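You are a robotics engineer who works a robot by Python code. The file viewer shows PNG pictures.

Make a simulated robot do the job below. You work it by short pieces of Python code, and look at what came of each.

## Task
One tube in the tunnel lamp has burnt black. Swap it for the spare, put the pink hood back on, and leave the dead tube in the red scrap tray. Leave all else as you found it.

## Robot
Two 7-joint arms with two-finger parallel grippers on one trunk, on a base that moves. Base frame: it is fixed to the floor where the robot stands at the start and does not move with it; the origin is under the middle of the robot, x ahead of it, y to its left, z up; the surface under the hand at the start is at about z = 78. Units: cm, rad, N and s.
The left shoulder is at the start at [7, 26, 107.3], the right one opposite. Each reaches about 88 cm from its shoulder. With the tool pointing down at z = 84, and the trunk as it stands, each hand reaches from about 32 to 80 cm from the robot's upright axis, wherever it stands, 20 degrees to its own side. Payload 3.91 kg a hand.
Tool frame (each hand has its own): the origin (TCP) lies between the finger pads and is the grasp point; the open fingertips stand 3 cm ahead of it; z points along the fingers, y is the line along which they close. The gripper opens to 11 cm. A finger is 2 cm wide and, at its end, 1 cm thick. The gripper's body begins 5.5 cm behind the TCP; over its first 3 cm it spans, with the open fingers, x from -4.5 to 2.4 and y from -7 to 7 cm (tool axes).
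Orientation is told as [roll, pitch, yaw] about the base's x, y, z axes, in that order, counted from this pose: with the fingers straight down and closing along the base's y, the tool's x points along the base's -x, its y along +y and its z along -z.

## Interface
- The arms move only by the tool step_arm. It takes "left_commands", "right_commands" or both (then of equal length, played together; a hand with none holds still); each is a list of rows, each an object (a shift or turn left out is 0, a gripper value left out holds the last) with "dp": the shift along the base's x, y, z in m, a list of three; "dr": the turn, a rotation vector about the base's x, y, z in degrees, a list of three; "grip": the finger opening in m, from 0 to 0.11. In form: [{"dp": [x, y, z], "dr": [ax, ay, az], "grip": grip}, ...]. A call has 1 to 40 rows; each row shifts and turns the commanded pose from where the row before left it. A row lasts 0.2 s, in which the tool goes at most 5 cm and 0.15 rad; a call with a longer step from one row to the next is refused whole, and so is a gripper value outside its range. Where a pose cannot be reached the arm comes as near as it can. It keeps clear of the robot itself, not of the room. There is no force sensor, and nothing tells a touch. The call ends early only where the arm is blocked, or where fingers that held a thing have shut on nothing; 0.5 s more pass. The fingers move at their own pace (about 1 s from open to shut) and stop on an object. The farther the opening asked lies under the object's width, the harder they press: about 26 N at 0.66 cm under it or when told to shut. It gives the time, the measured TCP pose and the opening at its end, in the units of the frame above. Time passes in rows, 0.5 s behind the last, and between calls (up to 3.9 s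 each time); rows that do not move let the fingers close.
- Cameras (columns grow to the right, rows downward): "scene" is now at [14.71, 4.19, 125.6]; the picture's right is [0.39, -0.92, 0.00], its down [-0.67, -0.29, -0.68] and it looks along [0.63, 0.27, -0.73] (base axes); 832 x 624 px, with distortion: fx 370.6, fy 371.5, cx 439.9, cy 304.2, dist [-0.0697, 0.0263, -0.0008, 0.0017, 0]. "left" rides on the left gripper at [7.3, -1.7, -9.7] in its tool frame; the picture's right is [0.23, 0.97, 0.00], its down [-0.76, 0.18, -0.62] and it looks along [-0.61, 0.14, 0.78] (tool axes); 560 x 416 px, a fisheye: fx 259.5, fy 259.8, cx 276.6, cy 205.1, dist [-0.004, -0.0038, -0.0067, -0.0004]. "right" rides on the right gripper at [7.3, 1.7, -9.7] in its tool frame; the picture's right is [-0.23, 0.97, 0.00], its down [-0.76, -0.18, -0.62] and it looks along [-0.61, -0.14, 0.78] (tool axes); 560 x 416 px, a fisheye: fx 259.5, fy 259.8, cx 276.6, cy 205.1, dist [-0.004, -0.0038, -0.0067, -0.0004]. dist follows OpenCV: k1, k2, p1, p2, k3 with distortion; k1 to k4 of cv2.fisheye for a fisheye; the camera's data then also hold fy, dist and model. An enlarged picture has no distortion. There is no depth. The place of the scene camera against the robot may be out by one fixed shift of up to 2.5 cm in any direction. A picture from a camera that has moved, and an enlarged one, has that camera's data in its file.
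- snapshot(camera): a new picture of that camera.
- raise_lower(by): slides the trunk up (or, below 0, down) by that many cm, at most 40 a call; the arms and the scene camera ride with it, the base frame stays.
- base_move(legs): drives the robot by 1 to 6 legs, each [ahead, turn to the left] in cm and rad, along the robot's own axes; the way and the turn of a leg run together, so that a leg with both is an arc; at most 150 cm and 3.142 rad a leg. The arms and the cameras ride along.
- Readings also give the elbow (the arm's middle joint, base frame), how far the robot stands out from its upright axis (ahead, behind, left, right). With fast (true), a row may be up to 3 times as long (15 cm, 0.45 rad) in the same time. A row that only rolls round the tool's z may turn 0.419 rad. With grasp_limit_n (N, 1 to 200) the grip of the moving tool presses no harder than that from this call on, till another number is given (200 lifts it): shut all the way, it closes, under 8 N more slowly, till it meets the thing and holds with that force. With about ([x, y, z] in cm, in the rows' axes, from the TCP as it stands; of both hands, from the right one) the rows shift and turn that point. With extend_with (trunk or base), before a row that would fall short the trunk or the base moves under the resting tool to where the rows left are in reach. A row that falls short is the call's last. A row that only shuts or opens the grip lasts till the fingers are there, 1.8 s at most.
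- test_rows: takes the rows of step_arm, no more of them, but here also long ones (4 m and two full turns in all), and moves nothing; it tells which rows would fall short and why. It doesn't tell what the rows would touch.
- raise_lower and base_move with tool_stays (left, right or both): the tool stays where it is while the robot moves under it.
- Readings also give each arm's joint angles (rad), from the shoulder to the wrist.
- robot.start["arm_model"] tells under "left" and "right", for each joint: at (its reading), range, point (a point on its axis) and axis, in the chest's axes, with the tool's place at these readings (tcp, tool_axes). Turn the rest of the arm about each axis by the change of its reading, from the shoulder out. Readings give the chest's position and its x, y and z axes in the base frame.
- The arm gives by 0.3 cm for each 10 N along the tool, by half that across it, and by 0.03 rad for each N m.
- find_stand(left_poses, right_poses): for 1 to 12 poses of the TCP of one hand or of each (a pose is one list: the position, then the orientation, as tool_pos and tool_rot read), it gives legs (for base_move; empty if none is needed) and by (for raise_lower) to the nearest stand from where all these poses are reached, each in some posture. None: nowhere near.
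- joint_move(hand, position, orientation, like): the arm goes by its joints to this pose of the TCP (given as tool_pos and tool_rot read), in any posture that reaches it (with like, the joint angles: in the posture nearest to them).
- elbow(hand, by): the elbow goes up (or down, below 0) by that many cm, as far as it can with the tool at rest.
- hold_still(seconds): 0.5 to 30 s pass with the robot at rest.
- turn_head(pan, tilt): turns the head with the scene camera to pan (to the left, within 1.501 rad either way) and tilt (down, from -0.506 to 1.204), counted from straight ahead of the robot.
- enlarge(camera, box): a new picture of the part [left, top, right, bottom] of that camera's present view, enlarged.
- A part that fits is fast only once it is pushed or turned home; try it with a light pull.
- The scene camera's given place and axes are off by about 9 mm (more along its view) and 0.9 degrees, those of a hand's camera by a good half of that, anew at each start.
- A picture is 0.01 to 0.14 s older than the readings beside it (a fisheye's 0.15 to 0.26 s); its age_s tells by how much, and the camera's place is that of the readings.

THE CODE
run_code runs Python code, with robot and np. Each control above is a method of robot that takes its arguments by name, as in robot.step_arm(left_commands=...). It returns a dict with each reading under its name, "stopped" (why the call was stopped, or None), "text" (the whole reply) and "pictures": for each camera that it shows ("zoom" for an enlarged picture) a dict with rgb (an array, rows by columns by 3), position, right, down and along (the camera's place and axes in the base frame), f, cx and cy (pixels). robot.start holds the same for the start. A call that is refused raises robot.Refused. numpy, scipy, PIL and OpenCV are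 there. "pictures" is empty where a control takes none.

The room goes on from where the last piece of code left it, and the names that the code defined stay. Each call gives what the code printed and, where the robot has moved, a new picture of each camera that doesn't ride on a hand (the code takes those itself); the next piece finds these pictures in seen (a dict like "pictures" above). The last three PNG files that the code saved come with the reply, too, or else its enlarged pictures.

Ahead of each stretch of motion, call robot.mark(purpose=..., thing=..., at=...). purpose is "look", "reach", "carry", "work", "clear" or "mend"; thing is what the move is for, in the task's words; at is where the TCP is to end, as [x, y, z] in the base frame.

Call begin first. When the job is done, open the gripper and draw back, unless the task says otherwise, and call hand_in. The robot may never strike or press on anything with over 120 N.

Request:
begin()

```text
The code runs in /workdir/runs/start0.
time: 0.0
left_tool_pos: [43.77, 45.76, 109.87]
left_tool_rot: [0.0, 0.001, 0.0]
left_gripper_width: 11.0
left_joint angles: [-0.278, 2.494, 0.354, 1.744, -1.285, 0.843, 2.18]
left_elbow: [18.09, 47.98, 136.12]
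right_tool_pos: [45.33, 5.99, 109.96]
right_tool_rot: [-0.002, -0.001, 0.002]
right_gripper_width: 10.98
right_joint angles: [2.548, -0.197, -2.056, 1.428, -0.976, 1.04, -3.004]
right_elbow: [28.78, -15.92, 136.61]
trunk travel left (down, up): [-58.3, 35.7]
robot x, y, heading: [0.41, 0.14, 0.002]
stands out: [50.0, 28.4, 56.1, 32.7]
chest position: [0.05, 0.02, 107.3]
chest axes: [[1.0, 0.0, -0.0001], [0.0, 1.0, -0.0002], [0.0001, 0.0002, 1.0]]
head pan, tilt: [0.405, 0.819]
at 0 s; pictures: scene
```

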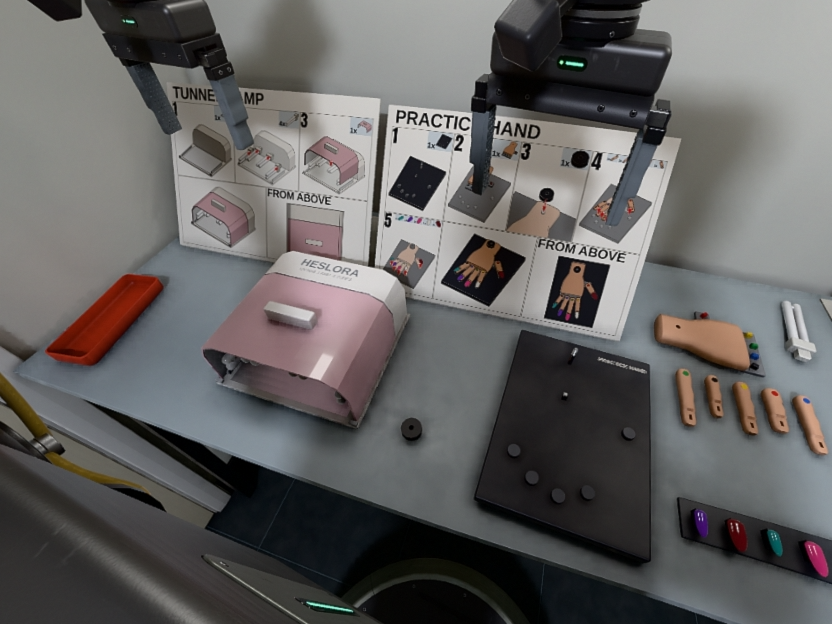

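```python
from PIL import Image
import json
def save(p,name):
    Image.fromarray(np.asarray(p['rgb']).astype(np.uint8)).save(name)
print({k:v for k,v in robot.start.items() if k not in('pictures','text')})
s0=robot.start['pictures']['scene']
print({k:v for k,v in s0.items() if k!='rgb'})
r=robot.enlarge(camera='scene',box=[160,80,390,270]); save(r['pictures']['zoom'],'a.png')
print(r['text'])
r=robot.enlarge(camera='scene',box=[180,240,430,440]); save(r['pictures']['zoom'],'b.png'); zl=r['pictures']['zoom']
r=robot.enlarge(camera='scene',box=[712,280,832,380]); save(r['pictures']['zoom'],'c.png'); zs=r['pictures']['zoom']
print({k:v for k,v in zs.items() if k!='rgb'})
```

```text
{'stopped': None, 'time': 0.0, 'left_tool_pos': [43.77, 45.76, 109.87], 'left_tool_rot': [0.0, 0.001, 0.0], 'left_gripper_width': 11.0, 'left_joint angles': [-0.278, 2.494, 0.354, 1.744, -1.285, 0.843, 2.18], 'left_elbow': [18.09, 47.98, 136.12], 'right_tool_pos': [45.33, 5.99, 109.96], 'right_tool_rot': [-0.002, -0.001, 0.002], 'right_gripper_width': 10.98, 'right_joint angles': [2.548, -0.197, -2.056, 1.428, -0.976, 1.04, -3.004], 'right_elbow': [28.78, -15.92, 136.61], 'trunk travel left (down, up)': [-58.3, 35.7], 'robot x, y, heading': [0.41, 0.14, 0.002], 'stands out': [50.0, 28.4, 56.1, 32.7], 'chest position': [0.05, 0.02, 107.3], 'chest axes': [[1.0, 0.0, -0.0001], [0.0, 1.0, -0.0002], [0.0001, 0.0002, 1.0]], 'head pan, tilt': [0.405, 0.819], 'arm_model': {'left': {'at': [-0.27803, 2.4946, 0.35395, 1.74358, -1.28526, 0.84212, 2.17957], 'range': [[-1.15192, 2.96706], [-0.40143, 2.56563], [-2.56563, 2.56563], [0.03491, 2.51327], [-1.46608, 1.46608], [-2.00713, 2.00713], [-3.00197, 3.00197]], 'point': [[6.98, 18.75, 0.01], [6.98, 25.99, 0.01], [9.47, 32.83, 8.73], [18.24, 47.94, 28.88],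 [40.48, 40.9, 26.84], [43.79, 45.65, 21.68], [43.79, 45.65, 16.18]], 'axis': [[0.0, -1.0, -0.0002], [0.9616, 0.0001, -0.2743], [-0.2188, -0.6026, -0.7674], [0.1783, 0.7485, -0.6387], [-0.3806, -0.5461, -0.7463], [-0.8205, 0.5717, 0.0], [-0.0002, -0.0003, 1.0]], 'slides': [False, False, False, False, False, False, False], 'tcp': [43.79, 45.65, 2.68], 'tool_axes': [[-1.0, -0.0001, -0.0002], [-0.0001, 1.0, 0.0003], [0.0002, 0.0003, -1.0]]}, 'right': {'at': [2.54783, -0.1967, -2.05582, 1.42768, -0.97564, 1.03952, -3.00389], 'range': [[-1.15192, 2.96706], [-0.40143, 2.56563], [-2.56563, 2.56563], [0.03491, 2.51327], [-1.46608, 1.46608], [-2.00713, 2.00713], [-3.00197, 3.00197]], 'point': [[6.98, -18.8, 0.0], [6.98, -26.04, 0.0], [13.21, -23.82, 9.23], [28.64, -15.96, 29.51], [38.67, 4.83, 25.6], [45.29, 5.75, 21.67], [45.29, 5.75, 16.17]], 'axis': [[0.0, -1.0, -0.0002], [0.829, 0.0001, -0.5593], [0.5485, 0.1953, 0.813], [-0.7843, 0.4571, 0.4194], [0.5016, 0.0696, 0.8623], [-0.1375, 0.9905, 0.0001], [0.0002, 0.0001, -1.0]], 'slides': [False, False, False, False, False, False, False], 'tcp': [45.29, 5.76, 2.67], 'tool_axes': [[-1.0, -0.0002, -0.0002], [-0.0002, 1.0, 0.0001], [0.0002, 0.0001, -1.0]]}}}
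{'position': array([ 14.71,   4.19, 125.6 ]), 'right': array([ 3.944e-01, -9.190e-01,  2.000e-04]), 'down': array([-0.6715, -0.2883, -0.6826]), 'along': array([ 0.6273,  0.2691, -0.7308]), 'f': 370.6, 'cx': 439.9, 'cy': 304.2, 'fy': 371.5, 'dist': array([-0.0697,  0.0263, -0.0008,  0.0017,  0.    ]), 'model': 'radial', 'age_s': 0.028}
3.14 times; it has an f, cx and cy of its own
{'position': array([ 14.71,   4.19, 125.6 ]), 'right': array([ 3.944e-01, -9.190e-01,  2.000e-04]), 'down': array([-0.6715, -0.2883, -0.6826]), 'along': array([ 0.6273,  0.2691, -0.7308]), 'f': 2230.2, 'cx': -1655.9, 'cy': 149.4, 'age_s': 0.028}
at 0 s; pictures: a.png, b.png, c.png
```

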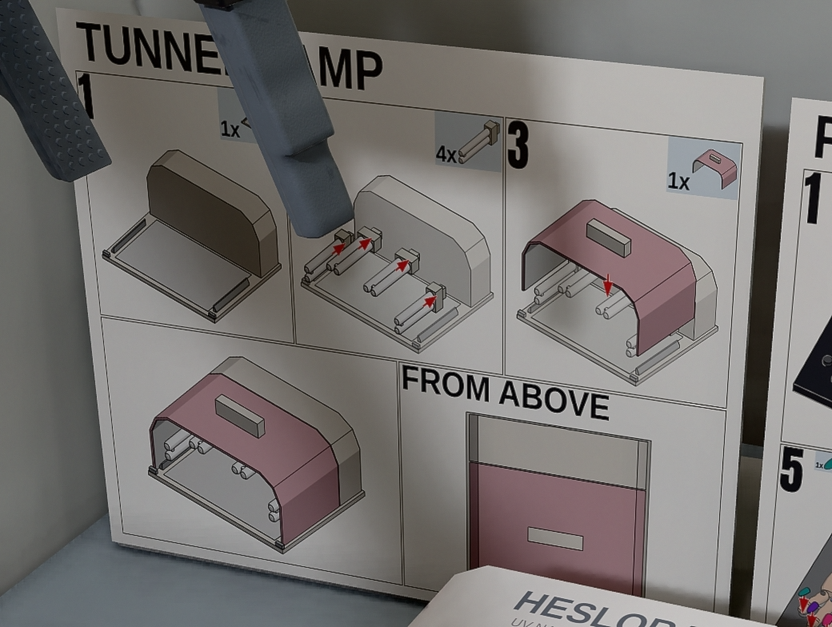

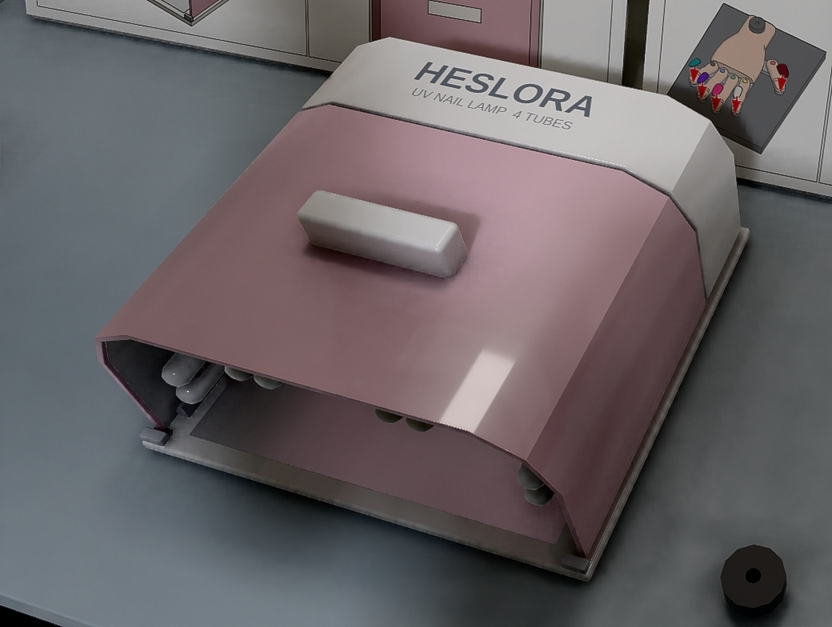

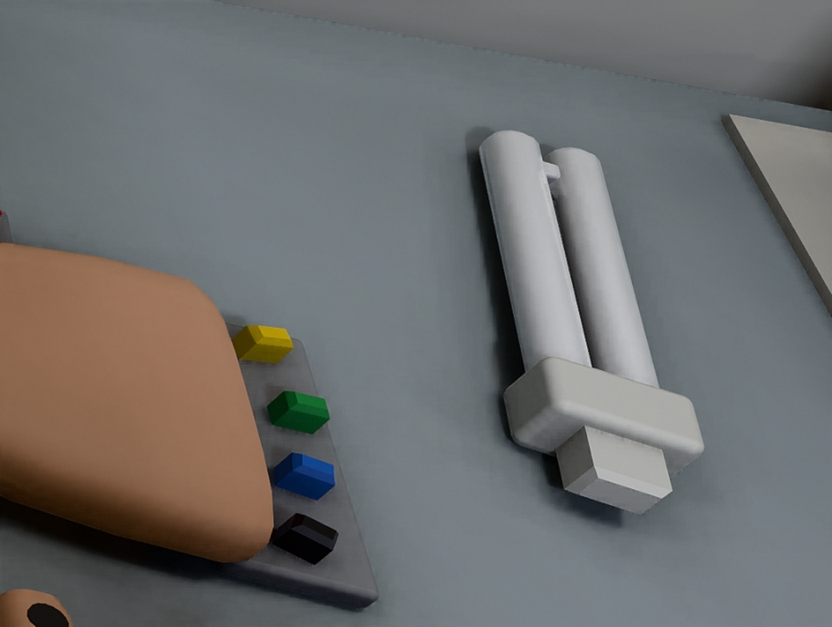

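```python
L0=robot.snapshot(camera='left')['pictures']['left']; save(L0,'a.png')
R0=robot.snapshot(camera='right')['pictures']['right']; save(R0,'b.png')
print({k:v for k,v in L0.items() if k!='rgb'})
print({k:v for k,v in R0.items() if k!='rgb'})
r=robot.enlarge(camera='scene',box=[230,110,380,210]); save(r['pictures']['zoom'],'c.png')
```

```text
{'position': array([ 36.51,  44.01, 119.66]), 'right': array([-2.279e-01,  9.737e-01,  3.000e-04]), 'down': array([0.761 , 0.178 , 0.6239]), 'along': array([ 0.6074,  0.1424, -0.7816]), 'f': 259.5, 'cx': 276.6, 'cy': 205.1, 'fy': 259.8, 'dist': array([-0.004 , -0.0038, -0.0067, -0.0004]), 'model': 'fisheye', 'age_s': 0.229}
{'position': array([ 38.03,   7.58, 119.5 ]), 'right': array([ 2.263e-01,  9.741e-01, -5.000e-04]), 'down': array([ 0.7626, -0.1768,  0.6222]), 'along': array([ 0.6059, -0.1412, -0.7829]), 'f': 259.5, 'cx': 276.6, 'cy': 205.1, 'fy': 259.8, 'dist': array([-0.004 , -0.0038, -0.0067, -0.0004]), 'model': 'fisheye', 'age_s': 0.205}
at 0 s; pictures: a.png, b.png, c.png
```

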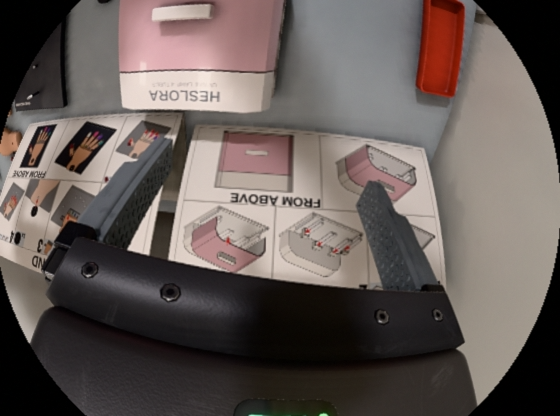

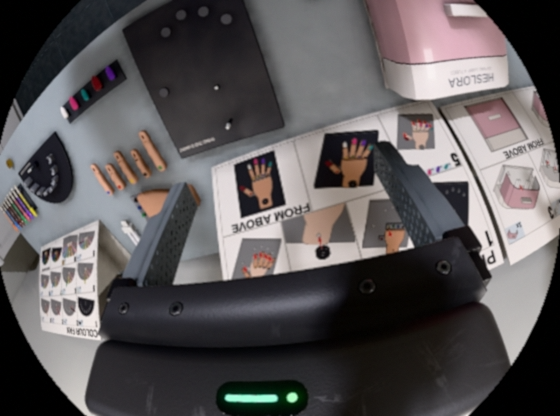

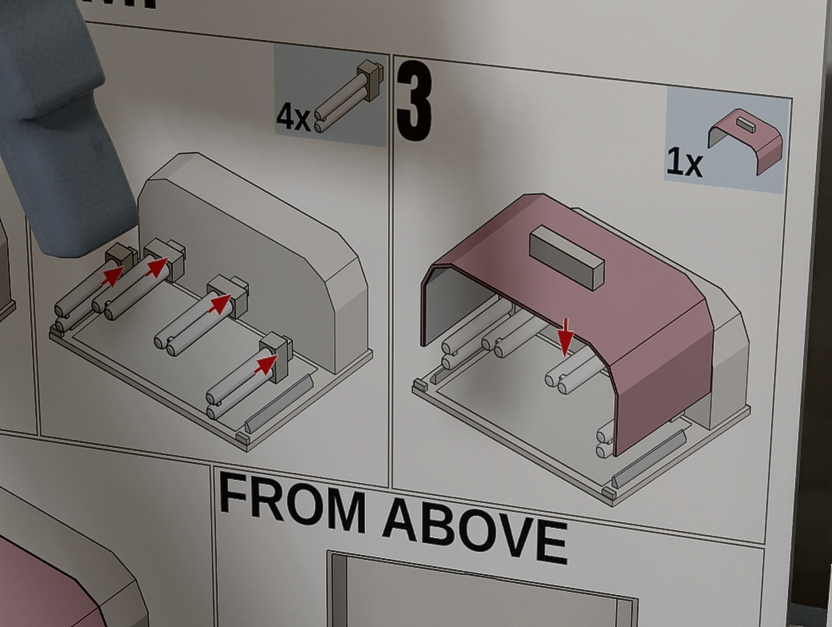

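```python
import cv2
from scipy.spatial.transform import Rotation as Rot
from scipy.optimize import least_squares
np.set_printoptions(precision=3,suppress=True)
def camR(p):
    M=np.array([p['right'],p['down'],p['along']],float).T
    u,s,v=np.linalg.svd(M); return u@v
def ray(p,u,v):
    K=np.array([[p['f'],0,p['cx']],[0,p.get('fy',p['f']),p['cy']],[0,0,1.]])
    pt=np.array([[[u,v]]],float)
    m=p.get('model')
    if m=='fisheye': x=cv2.fisheye.undistortPoints(pt,K,np.array(p['dist'],float))[0,0]
    elif m=='radial': x=cv2.undistortPointsIter(pt,K,np.array(p['dist'],float),None,None,(3,100,1e-9))[0,0]
    else: x=np.array([(u-p['cx'])/p['f'],(v-p['cy'])/K[1,1]])
    d=camR(p)@np.array([x[0],x[1],1.]); return np.array(p['position'],float),d/np.linalg.norm(d)
def onz(p,u,v,z):
    o,d=ray(p,u,v); return o+d*(z-o[2])/d[2]
def onplane(p,u,v,P,n):
    o,d=ray(p,u,v); n=np.array(n,float); return o+d*((np.array(P)-o)@n)/(d@n)
def proj(p,X):
    X=np.atleast_2d(np.array(X,float)); c=(X-np.array(p['position']))@camR(p)
    K=np.array([[p['f'],0,p['cx']],[0,p.get('fy',p['f']),p['cy']],[0,0,1.]])
    m=p.get('model')
    if m=='fisheye':
        r=np.hypot(c[:,0],c[:,1]); th=np.arctan2(r,c[:,2]); k=p['dist']
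        td=th*(1+k[0]*th**2+k[1]*th**4+k[2]*th**6+k[3]*th**8)
        return np.c_[K[0,0]*td*c[:,0]/r+K[0,2],K[1,1]*td*c[:,1]/r+K[1,2]]
    if m=='radial': return cv2.projectPoints(c,np.zeros(3),np.zeros(3),K,np.array(p['dist'],float))[0][:,0]
    return np.c_[K[0,0]*c[:,0]/c[:,2]+K[0,2],K[1,1]*c[:,1]/c[:,2]+K[1,2]]
def tri(*obs):
    A=np.zeros((3,3));b=np.zeros(3);rs=[]
    for p,u,v in obs:
        o,d=ray(p,u,v);M=np.eye(3)-np.outer(d,d);A+=M;b+=M@o;rs.append((o,M))
    X=np.linalg.solve(A,b)
    return X,[round(float(np.linalg.norm(M@(X-o))),2) for o,M in rs]
def zoom(cam,box,name=None):
    z=robot.enlarge(camera=cam,box=[int(b) for b in box])['pictures']['zoom']
    if name: save(z,name)
    return z
zL1=zoom('left',[100,0,300,150],'a.png')
zR1=zoom('right',[350,0,530,135],'b.png')
zT=zoom('scene',[10,230,230,395],'c.png')
```

```text
at 0 s; pictures: a.png, b.png, c.png
```

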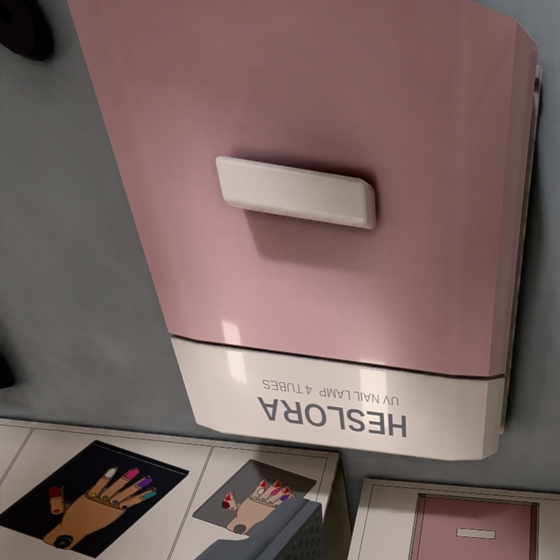

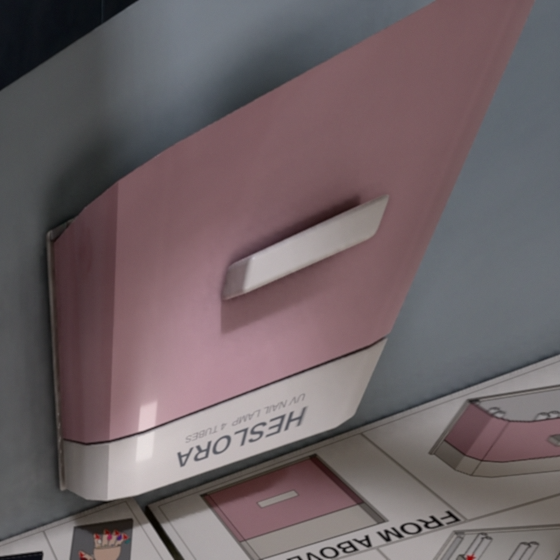

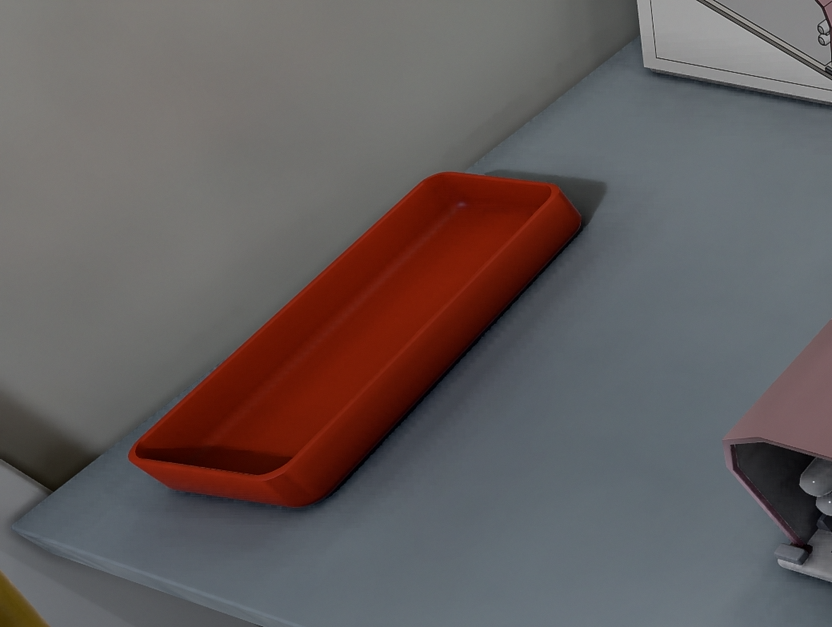

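```python
print('handle FL',tri((zl,297,212),(zL1,364,179),(zR1,389,194)))
print('handle BL',tri((zl,319,190),(zL1,366,225),(zR1,375,235)))
print('handle BR',tri((zl,458,223),(zL1,223,203),(zR1,243,292)))
print('handle FR',tri((zl,442,251),(zL1,217,156),(zR1,243,262)))
print('base FR',tri((zl,590,577),(zR1,48,232)))
print('base BR',tri((zl,749,230),(zR1,60,487)))
print('base FL',tri((zl,141,442),(zL1,541,66)))
print('seam L',tri((zl,329,103),(zL1,457,377)))
print('seam R2',tri((zl,668,196),(zR1,108,441),(zL1,170,334)))
print('front R2',tri((zl,530,464),(zR1,118,181)))
for n,(u,v) in dict(FR=(590,582),BR=(749,236),FL=(143,448),disc=(754,590)).items(): print(n,onz(zl,u,v,78))
for u,v in [(130,455),(437,170),(557,183),(280,480)]: print('tray',onz(zT,u,v,80.5))
for u,v in [(13,528),(640,35),(270,626),(645,70),(830,103)]: print('table',onz(zT,u,v,78))
for u,v in [(475,500),(650,562),(650,365),(521,331),(620,340),(410,297),(832,578),(700,612)]: print('scene',u,v,onz(s0,u,v,78))
for u,v in [(510,135),(575,150),(548,360),(690,398),(595,468),(670,490)]: print('spare',onz(zs,u,v,80))
```

```text
handle FL (array([34.73 , 36.605, 90.705]), [0.87, 0.14, 0.87])
handle BL (array([36.253, 36.771, 90.642]), [0.83, 0.11, 0.79])
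handle BR (array([37.008, 30.074, 90.748]), [0.89, 0.09, 0.85])
handle FR (array([35.544, 29.877, 90.458]), [0.94, 0.18, 0.96])
base FR (array([29.643, 21.323, 79.905]), [0.78, 0.78])
base BR (array([48.831, 23.162, 81.176]), [0.91, 0.91])
base FL (array([26.906, 43.747, 80.917]), [0.2, 0.2])
seam L (array([41.759, 42.093, 89.852]), [0.15, 0.15])
seam R2 (array([44.02 , 24.455, 87.892]), [0.92, 0.91, 0.07])
front R2 (array([30.162, 23.025, 87.191]), [0.72, 0.72])
FR [30.061 22.787 78.   ]
BR [50.979 25.375 78.   ]
FL [27.327 46.122 78.   ]
disc [32.583 15.99  78.   ]
tray [19.883 73.379 80.5  ]
tray [37.249 78.493 80.5  ]
tray [39.004 71.889 80.5  ]
tray [21.569 66.237 80.5  ]
table [15.859 77.642 78.   ]
table [51.775 82.873 78.   ]
table [17.227 62.823 78.   ]
table [49.39  79.654 78.   ]
table [51.379 67.218 78.   ]
scene 475 500 [27.904  5.312 78.   ]
scene 650 562 [ 29.238 -14.496  78.   ]
scene 650 365 [ 56.563 -13.287  78.   ]
scene 521 331 [55.297  7.033 78.   ]
scene 620 340 [59.817 -8.454 78.   ]
scene 410 297 [55.074 27.333 78.   ]
scene 832 578 [ 35.364 -32.232  78.   ]
scene 700 612 [ 26.682 -19.352  78.   ]
spare [ 78.422 -34.835  80.   ]
spare [ 78.458 -36.382  80.   ]
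spare [ 69.404 -34.021  80.   ]
spare [ 69.389 -37.056  80.   ]
spare [ 65.888 -34.331  80.   ]
spare [ 65.838 -35.864  80.   ]
at 0 s; pictures: none, as the robot has not moved
```

```python
zL2=zoom('left',[380,0,560,180],'a.png')
zF1=zoom('scene',[110,30,280,160],'b.png')
zF2=zoom('scene',[450,60,690,240],'c.png')
print({k:v for k,v in zL2.items() if k!='rgb'})
```

```text
{'position': array([ 36.51,  44.01, 119.66]), 'right': array([-0.228,  0.974,  0.   ]), 'down': array([0.761, 0.178, 0.624]), 'along': array([ 0.607,  0.142, -0.782]), 'f': 274.3, 'cx': -28.3, 'cy': 588.0, 'age_s': 0.229}
at 0 s; pictures: a.png, b.png, c.png
```

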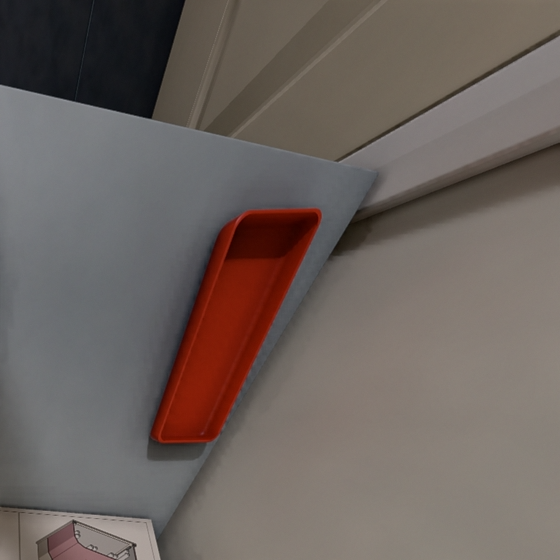

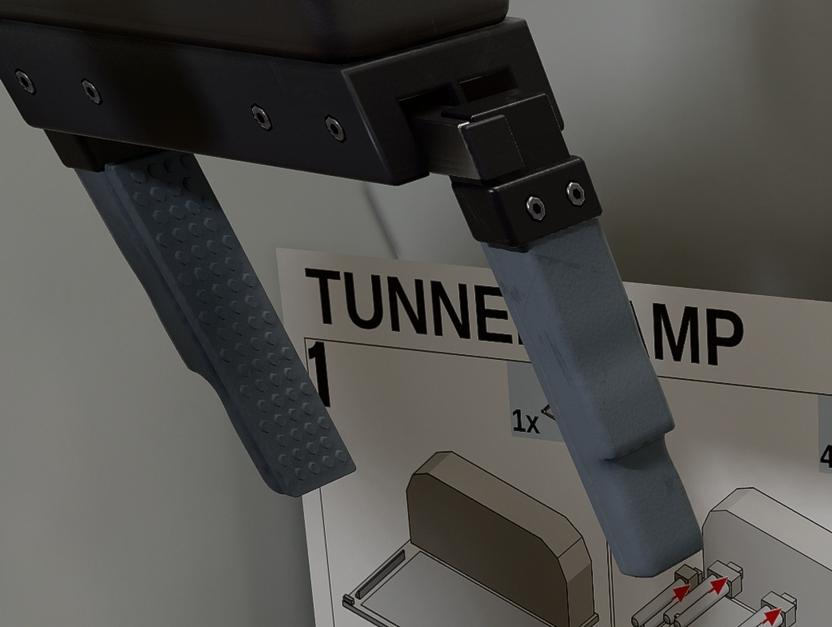

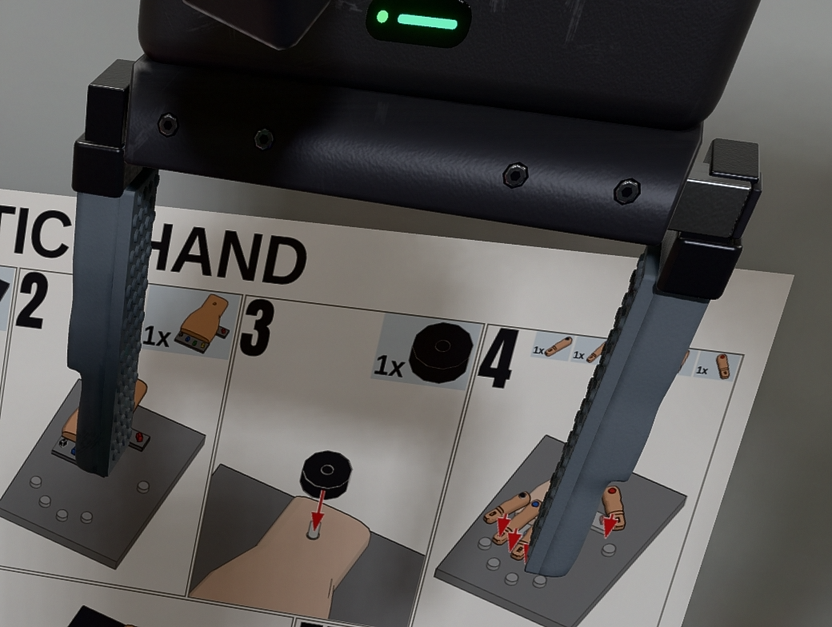

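```python
print('door floor',onz(zL2,152,117,0),onz(zL2,185,0,0),onz(s0,232,495,0),onz(s0,205,527,0))
print('table',onz(zL2,378,170,78),onz(zL2,0,85,78),onz(zL2,158,540,78))
print('tbl corner',tri((zL2,378,170),(zT,13,528)))
for a,b in [((321,210),(130,455)),((216,441),(437,170)),((157,441),(557,183)),((242,211),(280,480))]: print('tray',tri((zL2,*a),(zT,*b)))
print(proj(zF1,[[42.77,51.26,106.87],[44.77,51.26,106.87],[42.77,39.26,106.87],[44.77,39.26,106.87],[42.77,40.26,106.87]]))
print(proj(zF2,[[44.33,11.48,106.96],[46.33,11.48,106.96],[44.33,.5,106.96],[44.33,-.5,106.96]]))
zLf=zoom('left',[130,100,430,300],'a.png')
zRf=zoom('right',[130,100,430,300],'b.png')
print(proj(zLf,[[42.77,51.26,106.87],[44.77,51.26,106.87],[42.77,40.26,106.87],[44.77,40.26,106.87]]))
print(proj(zRf,[[44.33,11.48,106.96],[46.33,11.48,106.96],[44.33,.5,106.96],[46.33,.5,106.96]]))
```

```text
door floor [-18.337  74.809   0.   ] [-31.331  73.27    0.   ] [19.207 78.881 -0.   ] [ 8.66  79.845  0.   ]
table [15.103 75.606 78.   ] [18.95  42.204 78.   ] [51.453 80.152 78.   ]
tbl corner (array([15.934, 74.28 , 79.992]), [0.2, 0.2])
tray (array([19.775, 69.893, 82.578]), [0.22, 0.22])
tray (array([36.213, 74.363, 82.848]), [0.23, 0.23])
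tray (array([37.678, 67.131, 83.448]), [0.38, 0.38])
tray (array([21.339, 63.586, 82.356]), [0.08, 0.08])
[[344.803 544.223]
 [407.645 515.417]
 [698.687 626.66 ]
 [755.786 593.174]
 [667.068 619.294]]
[[147.587 506.554]
 [168.62  471.749]
 [562.037 599.691]
 [603.716 609.057]]
[[422.901 238.822]
 [400.106 280.581]
 [118.678 173.836]
 [118.941 225.564]]
[[430.981 178.19 ]
 [430.09  230.279]
 [122.56  243.022]
 [145.343 285.057]]
at 0 s; pictures: a.png, b.png
```

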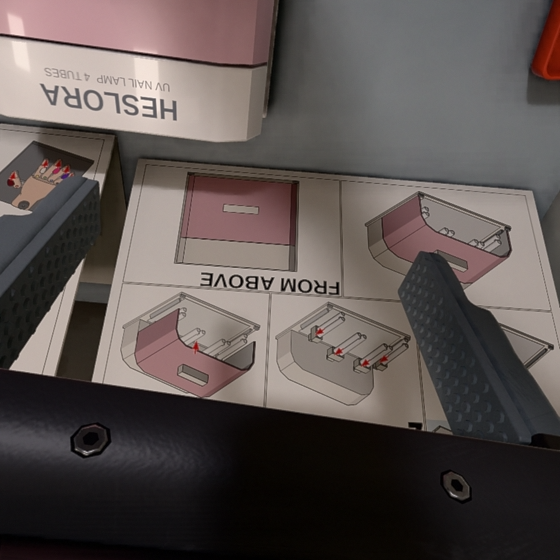

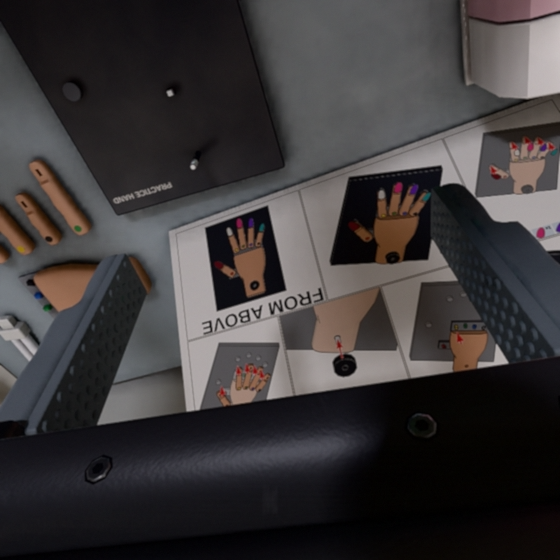

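```python
def rectify(p,O,U,V,w,h,res):
    a,b=np.meshgrid(np.arange(int(w/res))*res,np.arange(int(h/res))*res)
    X=np.array(O)+a[...,None]*np.array(U)+b[...,None]*np.array(V)
    uv=proj(p,X.reshape(-1,3)).reshape(a.shape+(2,)).astype(np.float32)
    return cv2.remap(np.asarray(p['rgb']).astype(np.uint8),uv[...,0],uv[...,1],cv2.INTER_CUBIC),uv
zC1=zoom('scene',[160,80,390,270]); zC2=zoom('scene',[380,150,660,345],'c.png')
zLc=zoom('left',[165,100,435,290]); zLc2=zoom('left',[0,90,190,260],'a.png')
zRc=zoom('right',[200,90,470,285]); zRc1=zoom('right',[430,80,560,260],'b.png')
print(tri((zC1,467,412),(zLf,298,271)),tri((zC1,651,441),(zLf,175,264)),tri((zC1,111,545),(zLf,543,190)),tri((zC1,398,360),(zLf,341,296)))
print(tri((s0,620,340),(zRf,168,231)),tri((s0,650,365),(zRf,116,215)),tri((s0,547,194),(zRf,344,366)))
```

```text
(array([55.98 , 50.989, 91.112]), [0.03, 0.03]) (array([57.818, 40.361, 90.914]), [0.05, 0.05]) (array([47.379, 75.639, 80.578]), [0.04, 0.04]) (array([55.997, 54.691, 93.446]), [0.1, 0.1])
(array([56.442, -7.804, 81.871]), [0.4, 0.4]) (array([ 53.32 , -12.217,  82.065]), [0.43, 0.43]) (array([60.982,  8.06 , 99.976]), [0.44, 0.44])
at 0 s; pictures: c.png, a.png, b.png
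```

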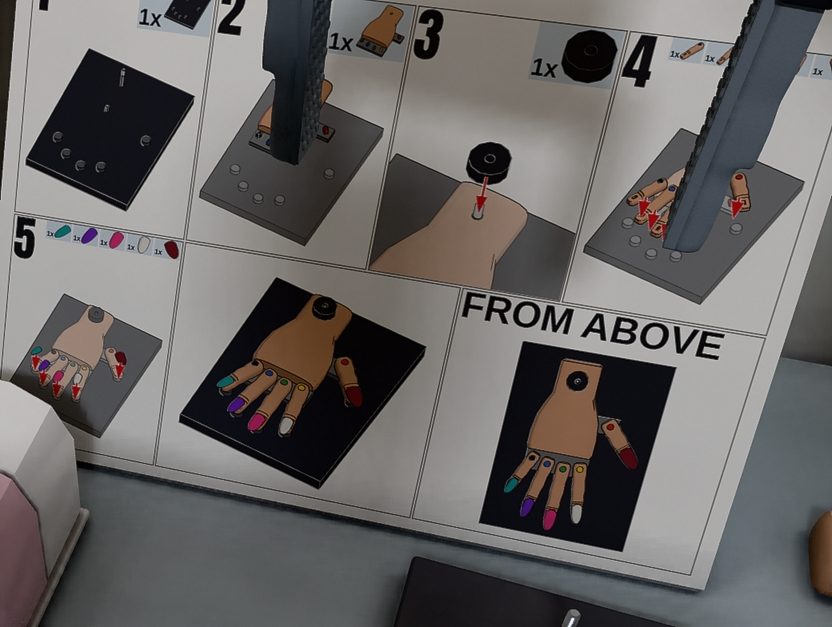

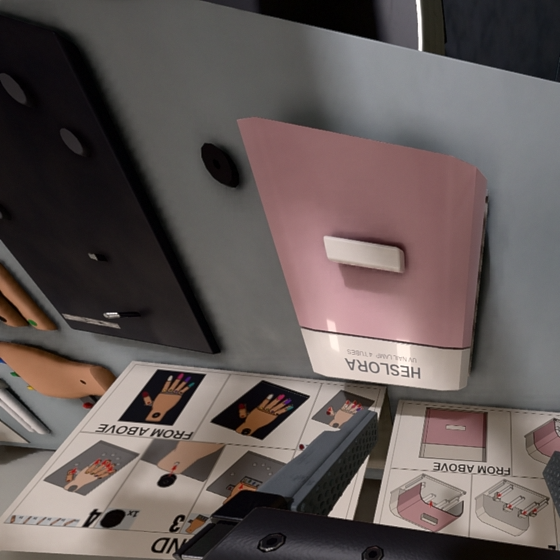

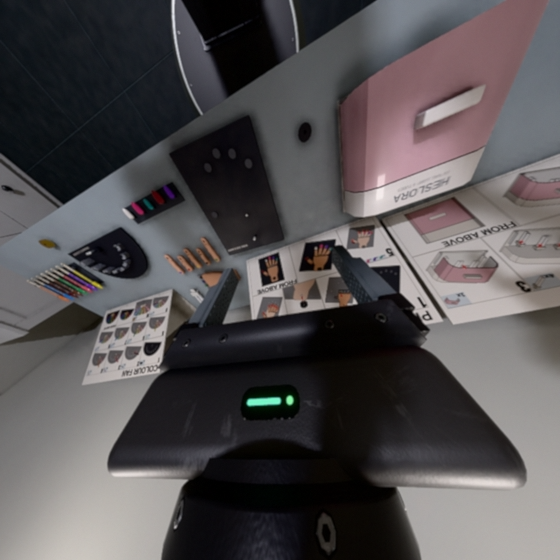

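```python
yaw=np.radians(7); ex=np.array([np.cos(yaw),np.sin(yaw),0]); ey=np.array([-np.sin(yaw),np.cos(yaw),0]); ez=np.array([0,0,1.])
lean=np.radians(24); up=ex*np.sin(lean)+ez*np.cos(lean)
O=np.array([47.2,76,80.])+up*32; CARD=(O,-ey,-up,88,34,0.06)
zRc1=zoom('right',[430,95,530,200]); zLc2=zoom('left',[15,115,170,230])
ims=[rectify(p,*CARD)[0] for p in (zC1,zC2,zLc,zLc2,zRc,zRc1)]
Image.fromarray(np.vstack([np.hstack([ims[0][:,:730],ims[1][:,730:]]),np.hstack([ims[2][:,:730],ims[3][:,730:]]),np.hstack([ims[5][:,:730],ims[4][:,730:]])])).save('a.png')
```

```text
at 0 s; pictures: a.png
```

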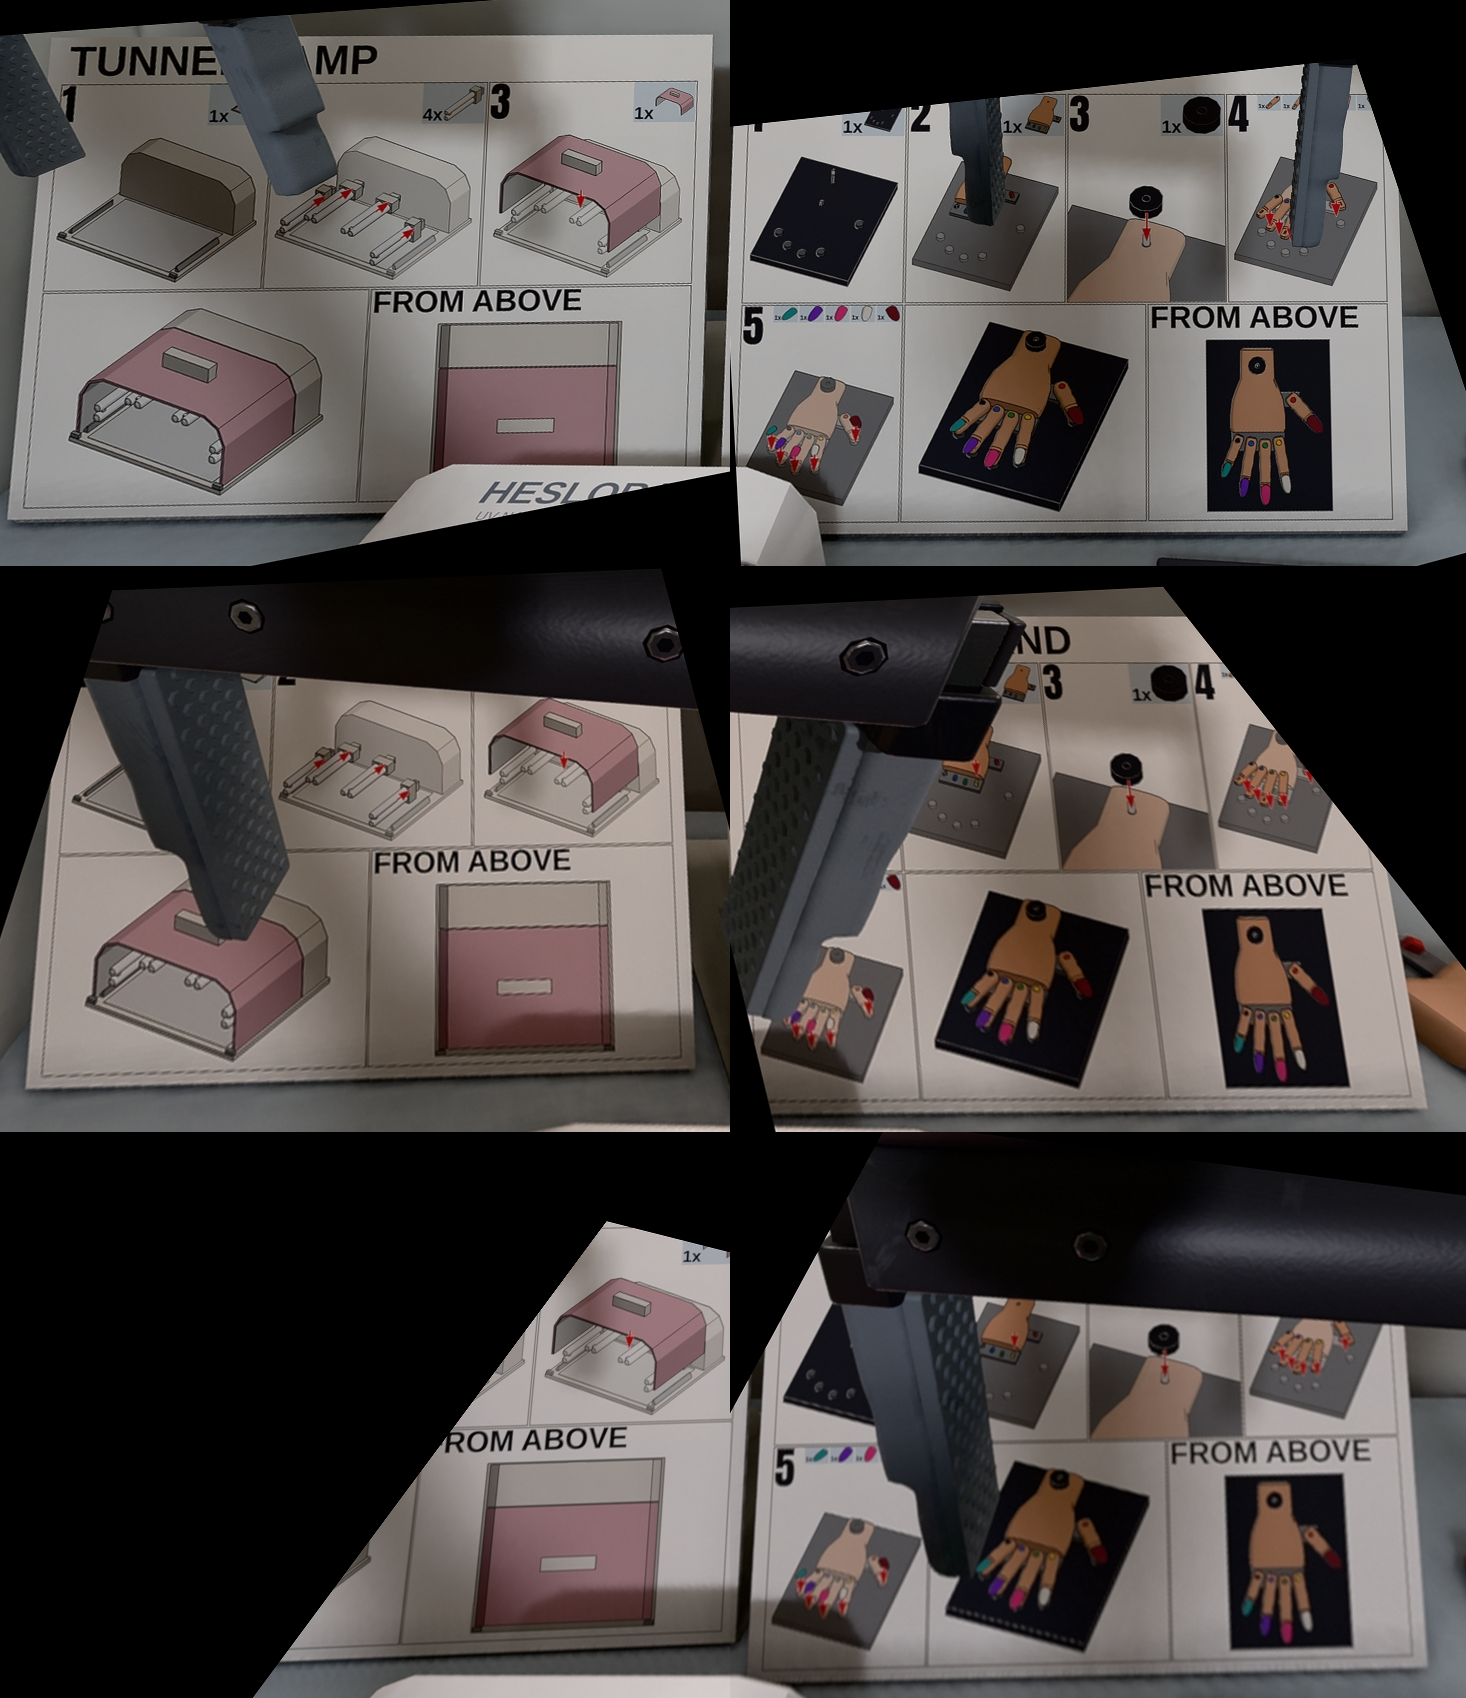

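```python
for p in (s0,zl,zs,zT,zF1,zF2,zC1,zC2): p['cam']='scene'
for p in (L0,zL1,zL2,zLf,zLc,zLc2): p['cam']='left'
for p in (R0,zR1,zRf,zRc,zRc1): p['cam']='right'
def zoom(cam,box,name=None):
    z=robot.enlarge(camera=cam,box=[int(b) for b in box])['pictures']['zoom']; z['cam']=cam
    if name: save(z,name)
    return z
def snap(cam,name=None):
    z=robot.snapshot(camera=cam)['pictures'][cam]; z['cam']=cam
    if name: save(z,name)
    return z
sift=cv2.SIFT_create(4000)
def gray(im): return cv2.cvtColor(im,cv2.COLOR_RGB2GRAY)
REF={}
for nm,p in (('c1',zC1),('c2',zC2)):
    im,uv=rectify(p,*CARD); g=gray(im); m=np.zeros_like(g)
    if nm=='c1': m[200:460,50:690]=255; m[460:505,30:370]=255; m[90:200,350:690]=255
    else: m[260:520,830:1385]=255; m[150:460,745:930]=255; m[150:260,1020:1270]=255
    k,d=sift.detectAndCompute(g,m)
    c=cv2.goodFeaturesToTrack(cv2.GaussianBlur(g,(0,0),1.2),30,0.03,45,mask=m,blockSize=11)[:,0].astype(int)
    REF[nm]=dict(g=g,k=k,d=d,c=c,uv=uv,p=p)
def cardmatch(p,nm,pc=None):
    R=REF[nm]; pc=pc or p
    im,uv=rectify(pc,*CARD); g=gray(im); k,d=sift.detectAndCompute(g,None)
    if d is None: return []
    ms=[a for a,b in cv2.BFMatcher().knnMatch(R['d'],d,k=2) if a.distance<0.8*b.distance and np.hypot(*(np.array(R['k'][a.queryIdx].pt)-k[a.trainIdx].pt))<140]
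    if len(ms)<10: return []
    H,inl=cv2.findHomography(np.float32([R['k'][a.queryIdx].pt for a in ms]),np.float32([k[a.trainIdx].pt for a in ms]),cv2.RANSAC,2.0)
    if H is None or inl.sum()<10: return []
    w=cv2.warpPerspective(g,H,g.shape[::-1],flags=cv2.WARP_INVERSE_MAP|cv2.INTER_CUBIC); gb=cv2.GaussianBlur(R['g'],(0,0),1.2); w=cv2.GaussianBlur(w,(0,0),0.8); out=[]
    for i,(x,y) in enumerate(R['c']):
        s=cv2.matchTemplate(w[y-21:y+22,x-21:x+22],gb[y-16:y+17,x-16:x+17],cv2.TM_CCOEFF_NORMED)
        _,mx,_,(a,b)=cv2.minMaxLoc(s)
        if mx<0.9 or not(0<a<10 and 0<b<10): continue
        dx=0.5*(s[b,a-1]-s[b,a+1])/(s[b,a-1]-2*s[b,a]+s[b,a+1]); dy=0.5*(s[b-1,a]-s[b+1,a])/(s[b-1,a]-2*s[b,a]+s[b+1,a])
        q=cv2.perspectiveTransform(np.array([[[x+a-5+dx,y+b-5+dy]]],float),H)[0,0]
        X=CARD[0]+q[0]*CARD[5]*CARD[1]+q[1]*CARD[5]*CARD[2]
        out.append((f'{nm}_{i}',p,*proj(pc,X)[0],0.7))
    return out
OBS=[]  # (name,pic,u,v,sigma)
for nm,R in REF.items():
    for i,(x,y) in enumerate(R['c']): OBS.append((f'{nm}_{i}',R['p'],*R['uv'][y,x],0.7))
for p,nm in ((zLc,'c1'),(zLc2,'c2'),(zRc,'c2'),(zRc1,'c1')):
    o=cardmatch(p,nm); print(len(o)); OBS+=o
def add(name,*obs,s=2.0):
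    for p,u,v in obs: OBS.append((name,p,u,v,s))
add('hFL',(zl,297,212),(zL1,364,179),(zR1,389,194),s=3)
add('hBL',(zl,319,190),(zL1,366,225),(zR1,375,235),s=3)
add('hBR',(zl,458,223),(zL1,223,203),(zR1,243,292),s=3)
add('hFR',(zl,442,251),(zL1,217,156),(zR1,243,262),s=3)
add('bFR',(zl,590,574),(zR1,48,232)); add('bBR',(zl,749,230),(zR1,60,487)); add('bFL',(zl,141,442),(zL1,541,66),s=3)
add('seamR2',(zl,668,196),(zR1,108,441),(zL1,170,334)); add('frontR2',(zl,530,464),(zR1,118,181))
add('tbl',(zL2,378,170),(zT,13,528))
for i,(a,b) in enumerate([((321,210),(130,455)),((216,441),(437,170)),((157,441),(557,183)),((242,211),(280,480))]): add(f'tray{i}',(zL2,*a),(zT,*b),s=5)
RT0=np.diag([-1.,1,-1])
def toolR(rot): return Rot.from_euler('xyz',rot).as_matrix()@RT0
def pose(r,h): return np.array(r[h+'_tool_pos'],float),toolR(r[h+'_tool_rot'])
PL0=pose(robot.start,'left'); PR0=pose(robot.start,'right')
TOBS=[] # (kind, sign, pose, pic,u,v,sigma)
for P,p,l in ((PR0,zF2,[(167,124),(263,139),(515,174),(626,190)]),(PL0,zF1,[(24,81),(91,90),(261,116),(334,127)])):
    for k,uv in zip([('so',1),('si',1),('si',-1),('so',-1)],l): TOBS.append((*k,P,p,*uv,1.5))
TOBS+=[('si',1,PR0,zRf,422,425,1.5),('si',-1,PR0,zRf,98,468,1.5),('so',1,PR0,R0,444,267,1.5),('so',-1,PR0,R0,124,308,1.5),
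('si',-1,PL0,zLf,90,439,1.5),('si',1,PL0,zLf,456,485,1.5),('so',-1,PL0,L0,90,269,1.5),('so',1,PL0,L0,437,314,1.5),
('tn',1,PL0,zLf,420,251,3),('tf',1,PL0,zLf,399,291,3),('tn',-1,PL0,zLf,98,180,3),('tf',-1,PL0,zLf,100,232,3),
('tn',1,PR0,zRf,433,189,3),('tf',1,PR0,zRf,433,238,3),('tn',-1,PR0,zRf,125,254,3),('tf',-1,PR0,zRf,146,291,3),
('tn',1,PL0,zF1,296,497,3),('tf',1,PL0,zF1,356,469,3),('tn',-1,PL0,zF1,622,572,3),('tn',1,PR0,zF2,107,477,3),('tn',-1,PR0,zF2,526,573,3)]
CAL=dict(scene=np.zeros(6),left=np.zeros(6),right=np.zeros(6),shift=np.zeros(3))
def cor(p,C=None):
    C=C or CAL; c=C[p['cam']]; M=camR(p); M2=M@Rot.from_rotvec(c[3:]).as_matrix()
    q=dict(p); q['position']=np.array(p['position'])+M@c[:3]+(C['shift'] if p['cam']=='scene' else 0)
    q['right'],q['down'],q['along']=M2.T; return q
def BA(verbose=True):
    global CAL,PTS,TP
    from collections import defaultdict
    by=defaultdict(list)
    for o in OBS: by[o[0]].append(o)
    names=[n for n in by if len({tuple(o[1]['position']) for o in by[n]})>1]; idx={n:i for i,n in enumerate(names)}
    X0=np.array([tri(*[(cor(o[1]),o[2],o[3]) for o in by[n]])[0] for n in names])
    bp=defaultdict(list)
    for n in names:
        for o in by[n]: bp[id(o[1])].append(o)
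    G=[(l[0][1],[idx[o[0]] for o in l],np.array([o[2:4] for o in l],float),np.array([o[4] for o in l])[:,None]) for l in bp.values()]
    def unp(x): return dict(scene=x[:6],left=x[6:12],right=x[12:18],shift=x[18:21]),x[21:28],x[28:].reshape(-1,3)
    def res(x,parts=False):
        C,t,X=unp(x); r=[]
        for p,ii,uv,s in G: r.append(((proj(cor(p,C),X[ii])-uv)/s).ravel())
        r2=[]
        for k,sg,(P,Rm),p,u,v,s in TOBS:
            q={'si':[t[0],sg*t[1],t[3]],'so':[t[0],sg*t[2],t[3]],'tn':[t[4],sg*t[5],t[6]],'tf':[-t[4],sg*t[5],t[6]]}[k]
            r2.append((proj(cor(p,C),P+Rm@q)[0]-(u,v))/s)
        pr=[C['scene']/([.5,.5,.8]+[.009]*3),C['left']/([.3]*3+[.005]*3),C['right']/([.3]*3+[.005]*3),C['shift']/1.3,(t[4:]-[1,5.5,3])/[.1,.05,.1]]
        if parts: return r,r2
        return np.concatenate(r+r2+pr)
    x0=np.r_[CAL['scene'],CAL['left'],CAL['right'],CAL['shift'],2.4,2.9,5.2,-6.5,1,5.5,3,X0.ravel()]
    s=least_squares(res,x0,loss='soft_l1',x_scale='jac',max_nfev=40)
    CAL,TP,X=unp(s.x); PTS=dict(zip(names,X))
    if verbose:
        r,r2=res(s.x,True); print('rms',[round(float(np.sqrt(np.mean(a**2))),2) for a in r]); print('tool',np.array([np.linalg.norm(a) for a in r2]).round(1))
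        for k,v in CAL.items(): print(k,v[:3],np.degrees(v[3:]))
        print(TP)
BA()
for k,v in PTS.items():
    if k[0]!='c': print(k,v)
```

```text
22
22
24
12
rms [0.28, 0.45, 0.07, 0.18, 0.24, 0.26, 0.49, 0.52, 0.55, 0.34, 0.15]
tool [0.3 1.1 0.5 0.9 1.4 0.1 0.4 0.6 0.1 0.1 0.7 0.2 1.6 0.6 0.5 0.9 0.6 0.6
 1.  0.7 0.5 1.  0.1 0.4 0.3 0.8 0.7 0.4 0.1]
scene [ 0.525  0.069 -0.235] [-0.374  0.02  -0.466]
left [ 0.429 -0.113 -0.001] [-0.193 -0.329 -0.688]
right [-0.163 -0.073 -0.848] [-0.704  0.366  0.263]
shift [ 0.185 -0.622 -0.003] []
[ 2.472  2.519  4.572 -6.992  0.959  5.599  2.394]
hFL [34.72  36.454 90.519]
hBL [36.239 36.667 90.455]
hBR [37.051 29.893 90.521]
hFR [35.582 29.65  90.228]
bFR [29.614 20.718 80.027]
bBR [49.234 23.008 80.517]
bFL [26.847 43.5   79.452]
seamR2 [44.199 24.22  87.607]
frontR2 [30.013 22.272 87.517]
tbl [15.454 74.768 78.397]
tray0 [19.414 70.296 81.096]
tray1 [36.288 75.187 81.124]
tray2 [37.787 67.92  81.719]
tray3 [21.085 63.566 81.023]
at 0 s; pictures: none, as the robot has not moved
```

```python
from collections import defaultdict
LEVEL=[(['bFR','bBR','bFL'],0.1),(['seamR2','frontR2'],0.08),(['tray0','tray1','tray2','tray3'],0.3)]
def BA(verbose=True,tipsig=0.3,it=12):
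    global CAL,PTS,TP,COV
    by=defaultdict(list)
    for o in OBS: by[o[0]].append(o)
    names=[n for n in by if len({tuple(o[1]['position']) for o in by[n]})>1]; idx={n:i for i,n in enumerate(names)}
    X0=np.array([tri(*[(cor(o[1]),o[2],o[3]) for o in by[n]])[0] for n in names])
    bp=defaultdict(list)
    for n in names:
        for o in by[n]: bp[id(o[1])].append(o)
    G=[(l[0][1],[idx[o[0]] for o in l],np.array([o[2:4] for o in l],float),np.array([o[4] for o in l])[:,None]) for l in bp.values()]
    # one small pose error for each reading of a pose
    keys=sorted({(o[1]['cam'],)+tuple(o[1]['position']) for o in OBS}|{(o[3]['cam'],)+tuple(o[3]['position']) for o in TOBS}); nk=len(keys)
    def unp(x): return dict(scene=x[:6],left=x[6:12],right=x[12:18],shift=x[18:21],view=dict(zip(keys,x[28:28+6*nk].reshape(-1,6)))),x[21:28],x[28+6*nk:].reshape(-1,3)
    def res(x,parts=False):
        C,t,X=unp(x); r=[]
        for p,ii,uv,s in G: r.append(((proj(cor(p,C),X[ii])-uv)/s).ravel())
        r2=[]; cache={}
        for k,sg,(P,Rm),p,u,v,s in TOBS:
            q={'si':[t[0],sg*t[1],t[3]],'so':[t[0],sg*t[2],t[3]],'tn':[t[4],sg*t[5],t[6]],'tf':[-t[4],sg*t[5],t[6]]}[k]
            if id(p) not in cache: cache[id(p)]=cor(p,C,view=p['cam']=='scene')
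            r2.append((proj(cache[id(p)],P+Rm@q)[0]-(u,v))/(s if p['cam']!='scene' else s+3))
        pr=[C['scene']/([.5,.5,.8]+[.009]*3),C['left']/([.3,.3,.45]+[.005]*3),C['right']/([.3,.3,.45]+[.005]*3),C['shift']/1.3,(t[4:]-[1,5.5,3])/[.1,.05,tipsig],(x[28:28+6*nk].reshape(-1,6)/([.04]*3+[.0015]*3)).ravel()]
        for ns,s in LEVEL:
            z=X[[idx[n] for n in ns],2]; pr.append((z-z.mean())/s)
        if parts: return r,r2
        a=np.concatenate(r+r2); a=np.sign(a)*np.sqrt(8*(np.sqrt(1+a*a/4)-1))
        return np.concatenate([a]+pr)
    x=np.r_[CAL['scene'],CAL['left'],CAL['right'],CAL['shift'],TP,np.zeros(6*nk),X0.ravel()]; n0=28+6*nk
    for i in range(it):
        r=res(x); J=np.zeros((len(r),len(x)))
        for j in range(len(x)):
            y=x.copy(); y[j]+=1e-5; J[:,j]=(res(y)-r)/1e-5
        d=np.linalg.lstsq(J,-r,rcond=None)[0]; x=x+d
        if np.abs(d).max()<5e-3: break
    COV=np.linalg.inv(J.T@J)
    CAL,TP,X=unp(x); PTS=dict(zip(names,X))
    if verbose:
        r,r2=res(x,True); print(i,'rms',[round(float(np.sqrt(np.mean(a**2))),2) for a in r]); print('tool',np.array([np.linalg.norm(a) for a in r2]).round(1))
        for k in ('scene','left','right','shift'): v=CAL[k]; print(k,v[:3],np.degrees(v[3:]))
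        print(TP,'sd',np.sqrt(np.diag(COV))[21:28],'pt sd',np.sqrt(np.diag(COV))[n0+3*idx['seamR2']:][:3])
def cor(p,C=None,view=True):
    C=C or CAL; c=C[p['cam']]
    if view: c=c+C.get('view',{}).get((p['cam'],)+tuple(p['position']),0)
    M=camR(p); M2=M@Rot.from_rotvec(c[3:]).as_matrix()
    q=dict(p); q['position']=np.array(p['position'])+M@c[:3]+(C['shift'] if p['cam']=='scene' else 0)
    q['right'],q['down'],q['along']=M2.T; return q
import time; t=time.time(); BA(it=5); print(time.time()-t)
for k,v in PTS.items():
    if k[0]!='c': print(k,v)
```

```text
2 rms [0.05, 0.04, 0.07, 0.12, 0.09, 0.19, 0.43, 0.42, 0.5, 0.35, 0.18]
tool [0.4 0.4 0.1 0.1 0.3 0.3 0.3 0.4 0.2 0.1 0.3 0.3 0.4 0.2 0.4 0.5 0.3 0.6
 0.2 0.2 0.5 0.9 0.4 0.6 0.4 0.2 0.4 0.4 0.8]
scene [ 0.134  0.012 -0.059] [-0.971  0.085 -0.121]
left [ 0.38  -0.229  0.421] [ 0.116 -0.018 -0.414]
right [-0.102 -0.15  -0.435] [-0.112  0.073  0.25 ]
shift [ 0.206 -0.899  0.059] []
[ 2.339  2.509  4.561 -6.585  0.958  5.559  2.771] sd [0.066 0.023 0.039 0.2   0.037 0.034 0.199] pt sd [0.12  0.082 0.235]
1.1700458526611328
hFL [34.677 36.61  89.988]
hBL [36.205 36.805 89.917]
hBR [37.002 30.03  89.958]
hFR [35.518 29.789 89.695]
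bFR [29.383 20.965 79.156]
bBR [49.482 23.307 79.149]
bFL [26.681 43.693 79.105]
seamR2 [44.16  24.319 86.899]
frontR2 [29.861 22.492 86.891]
tbl [15.307 74.975 78.191]
tray0 [19.278 70.568 80.781]
tray1 [36.197 75.251 80.739]
tray2 [37.875 68.626 80.797]
tray3 [20.937 63.788 80.736]
at 0 s; pictures: none, as the robot has not moved
```

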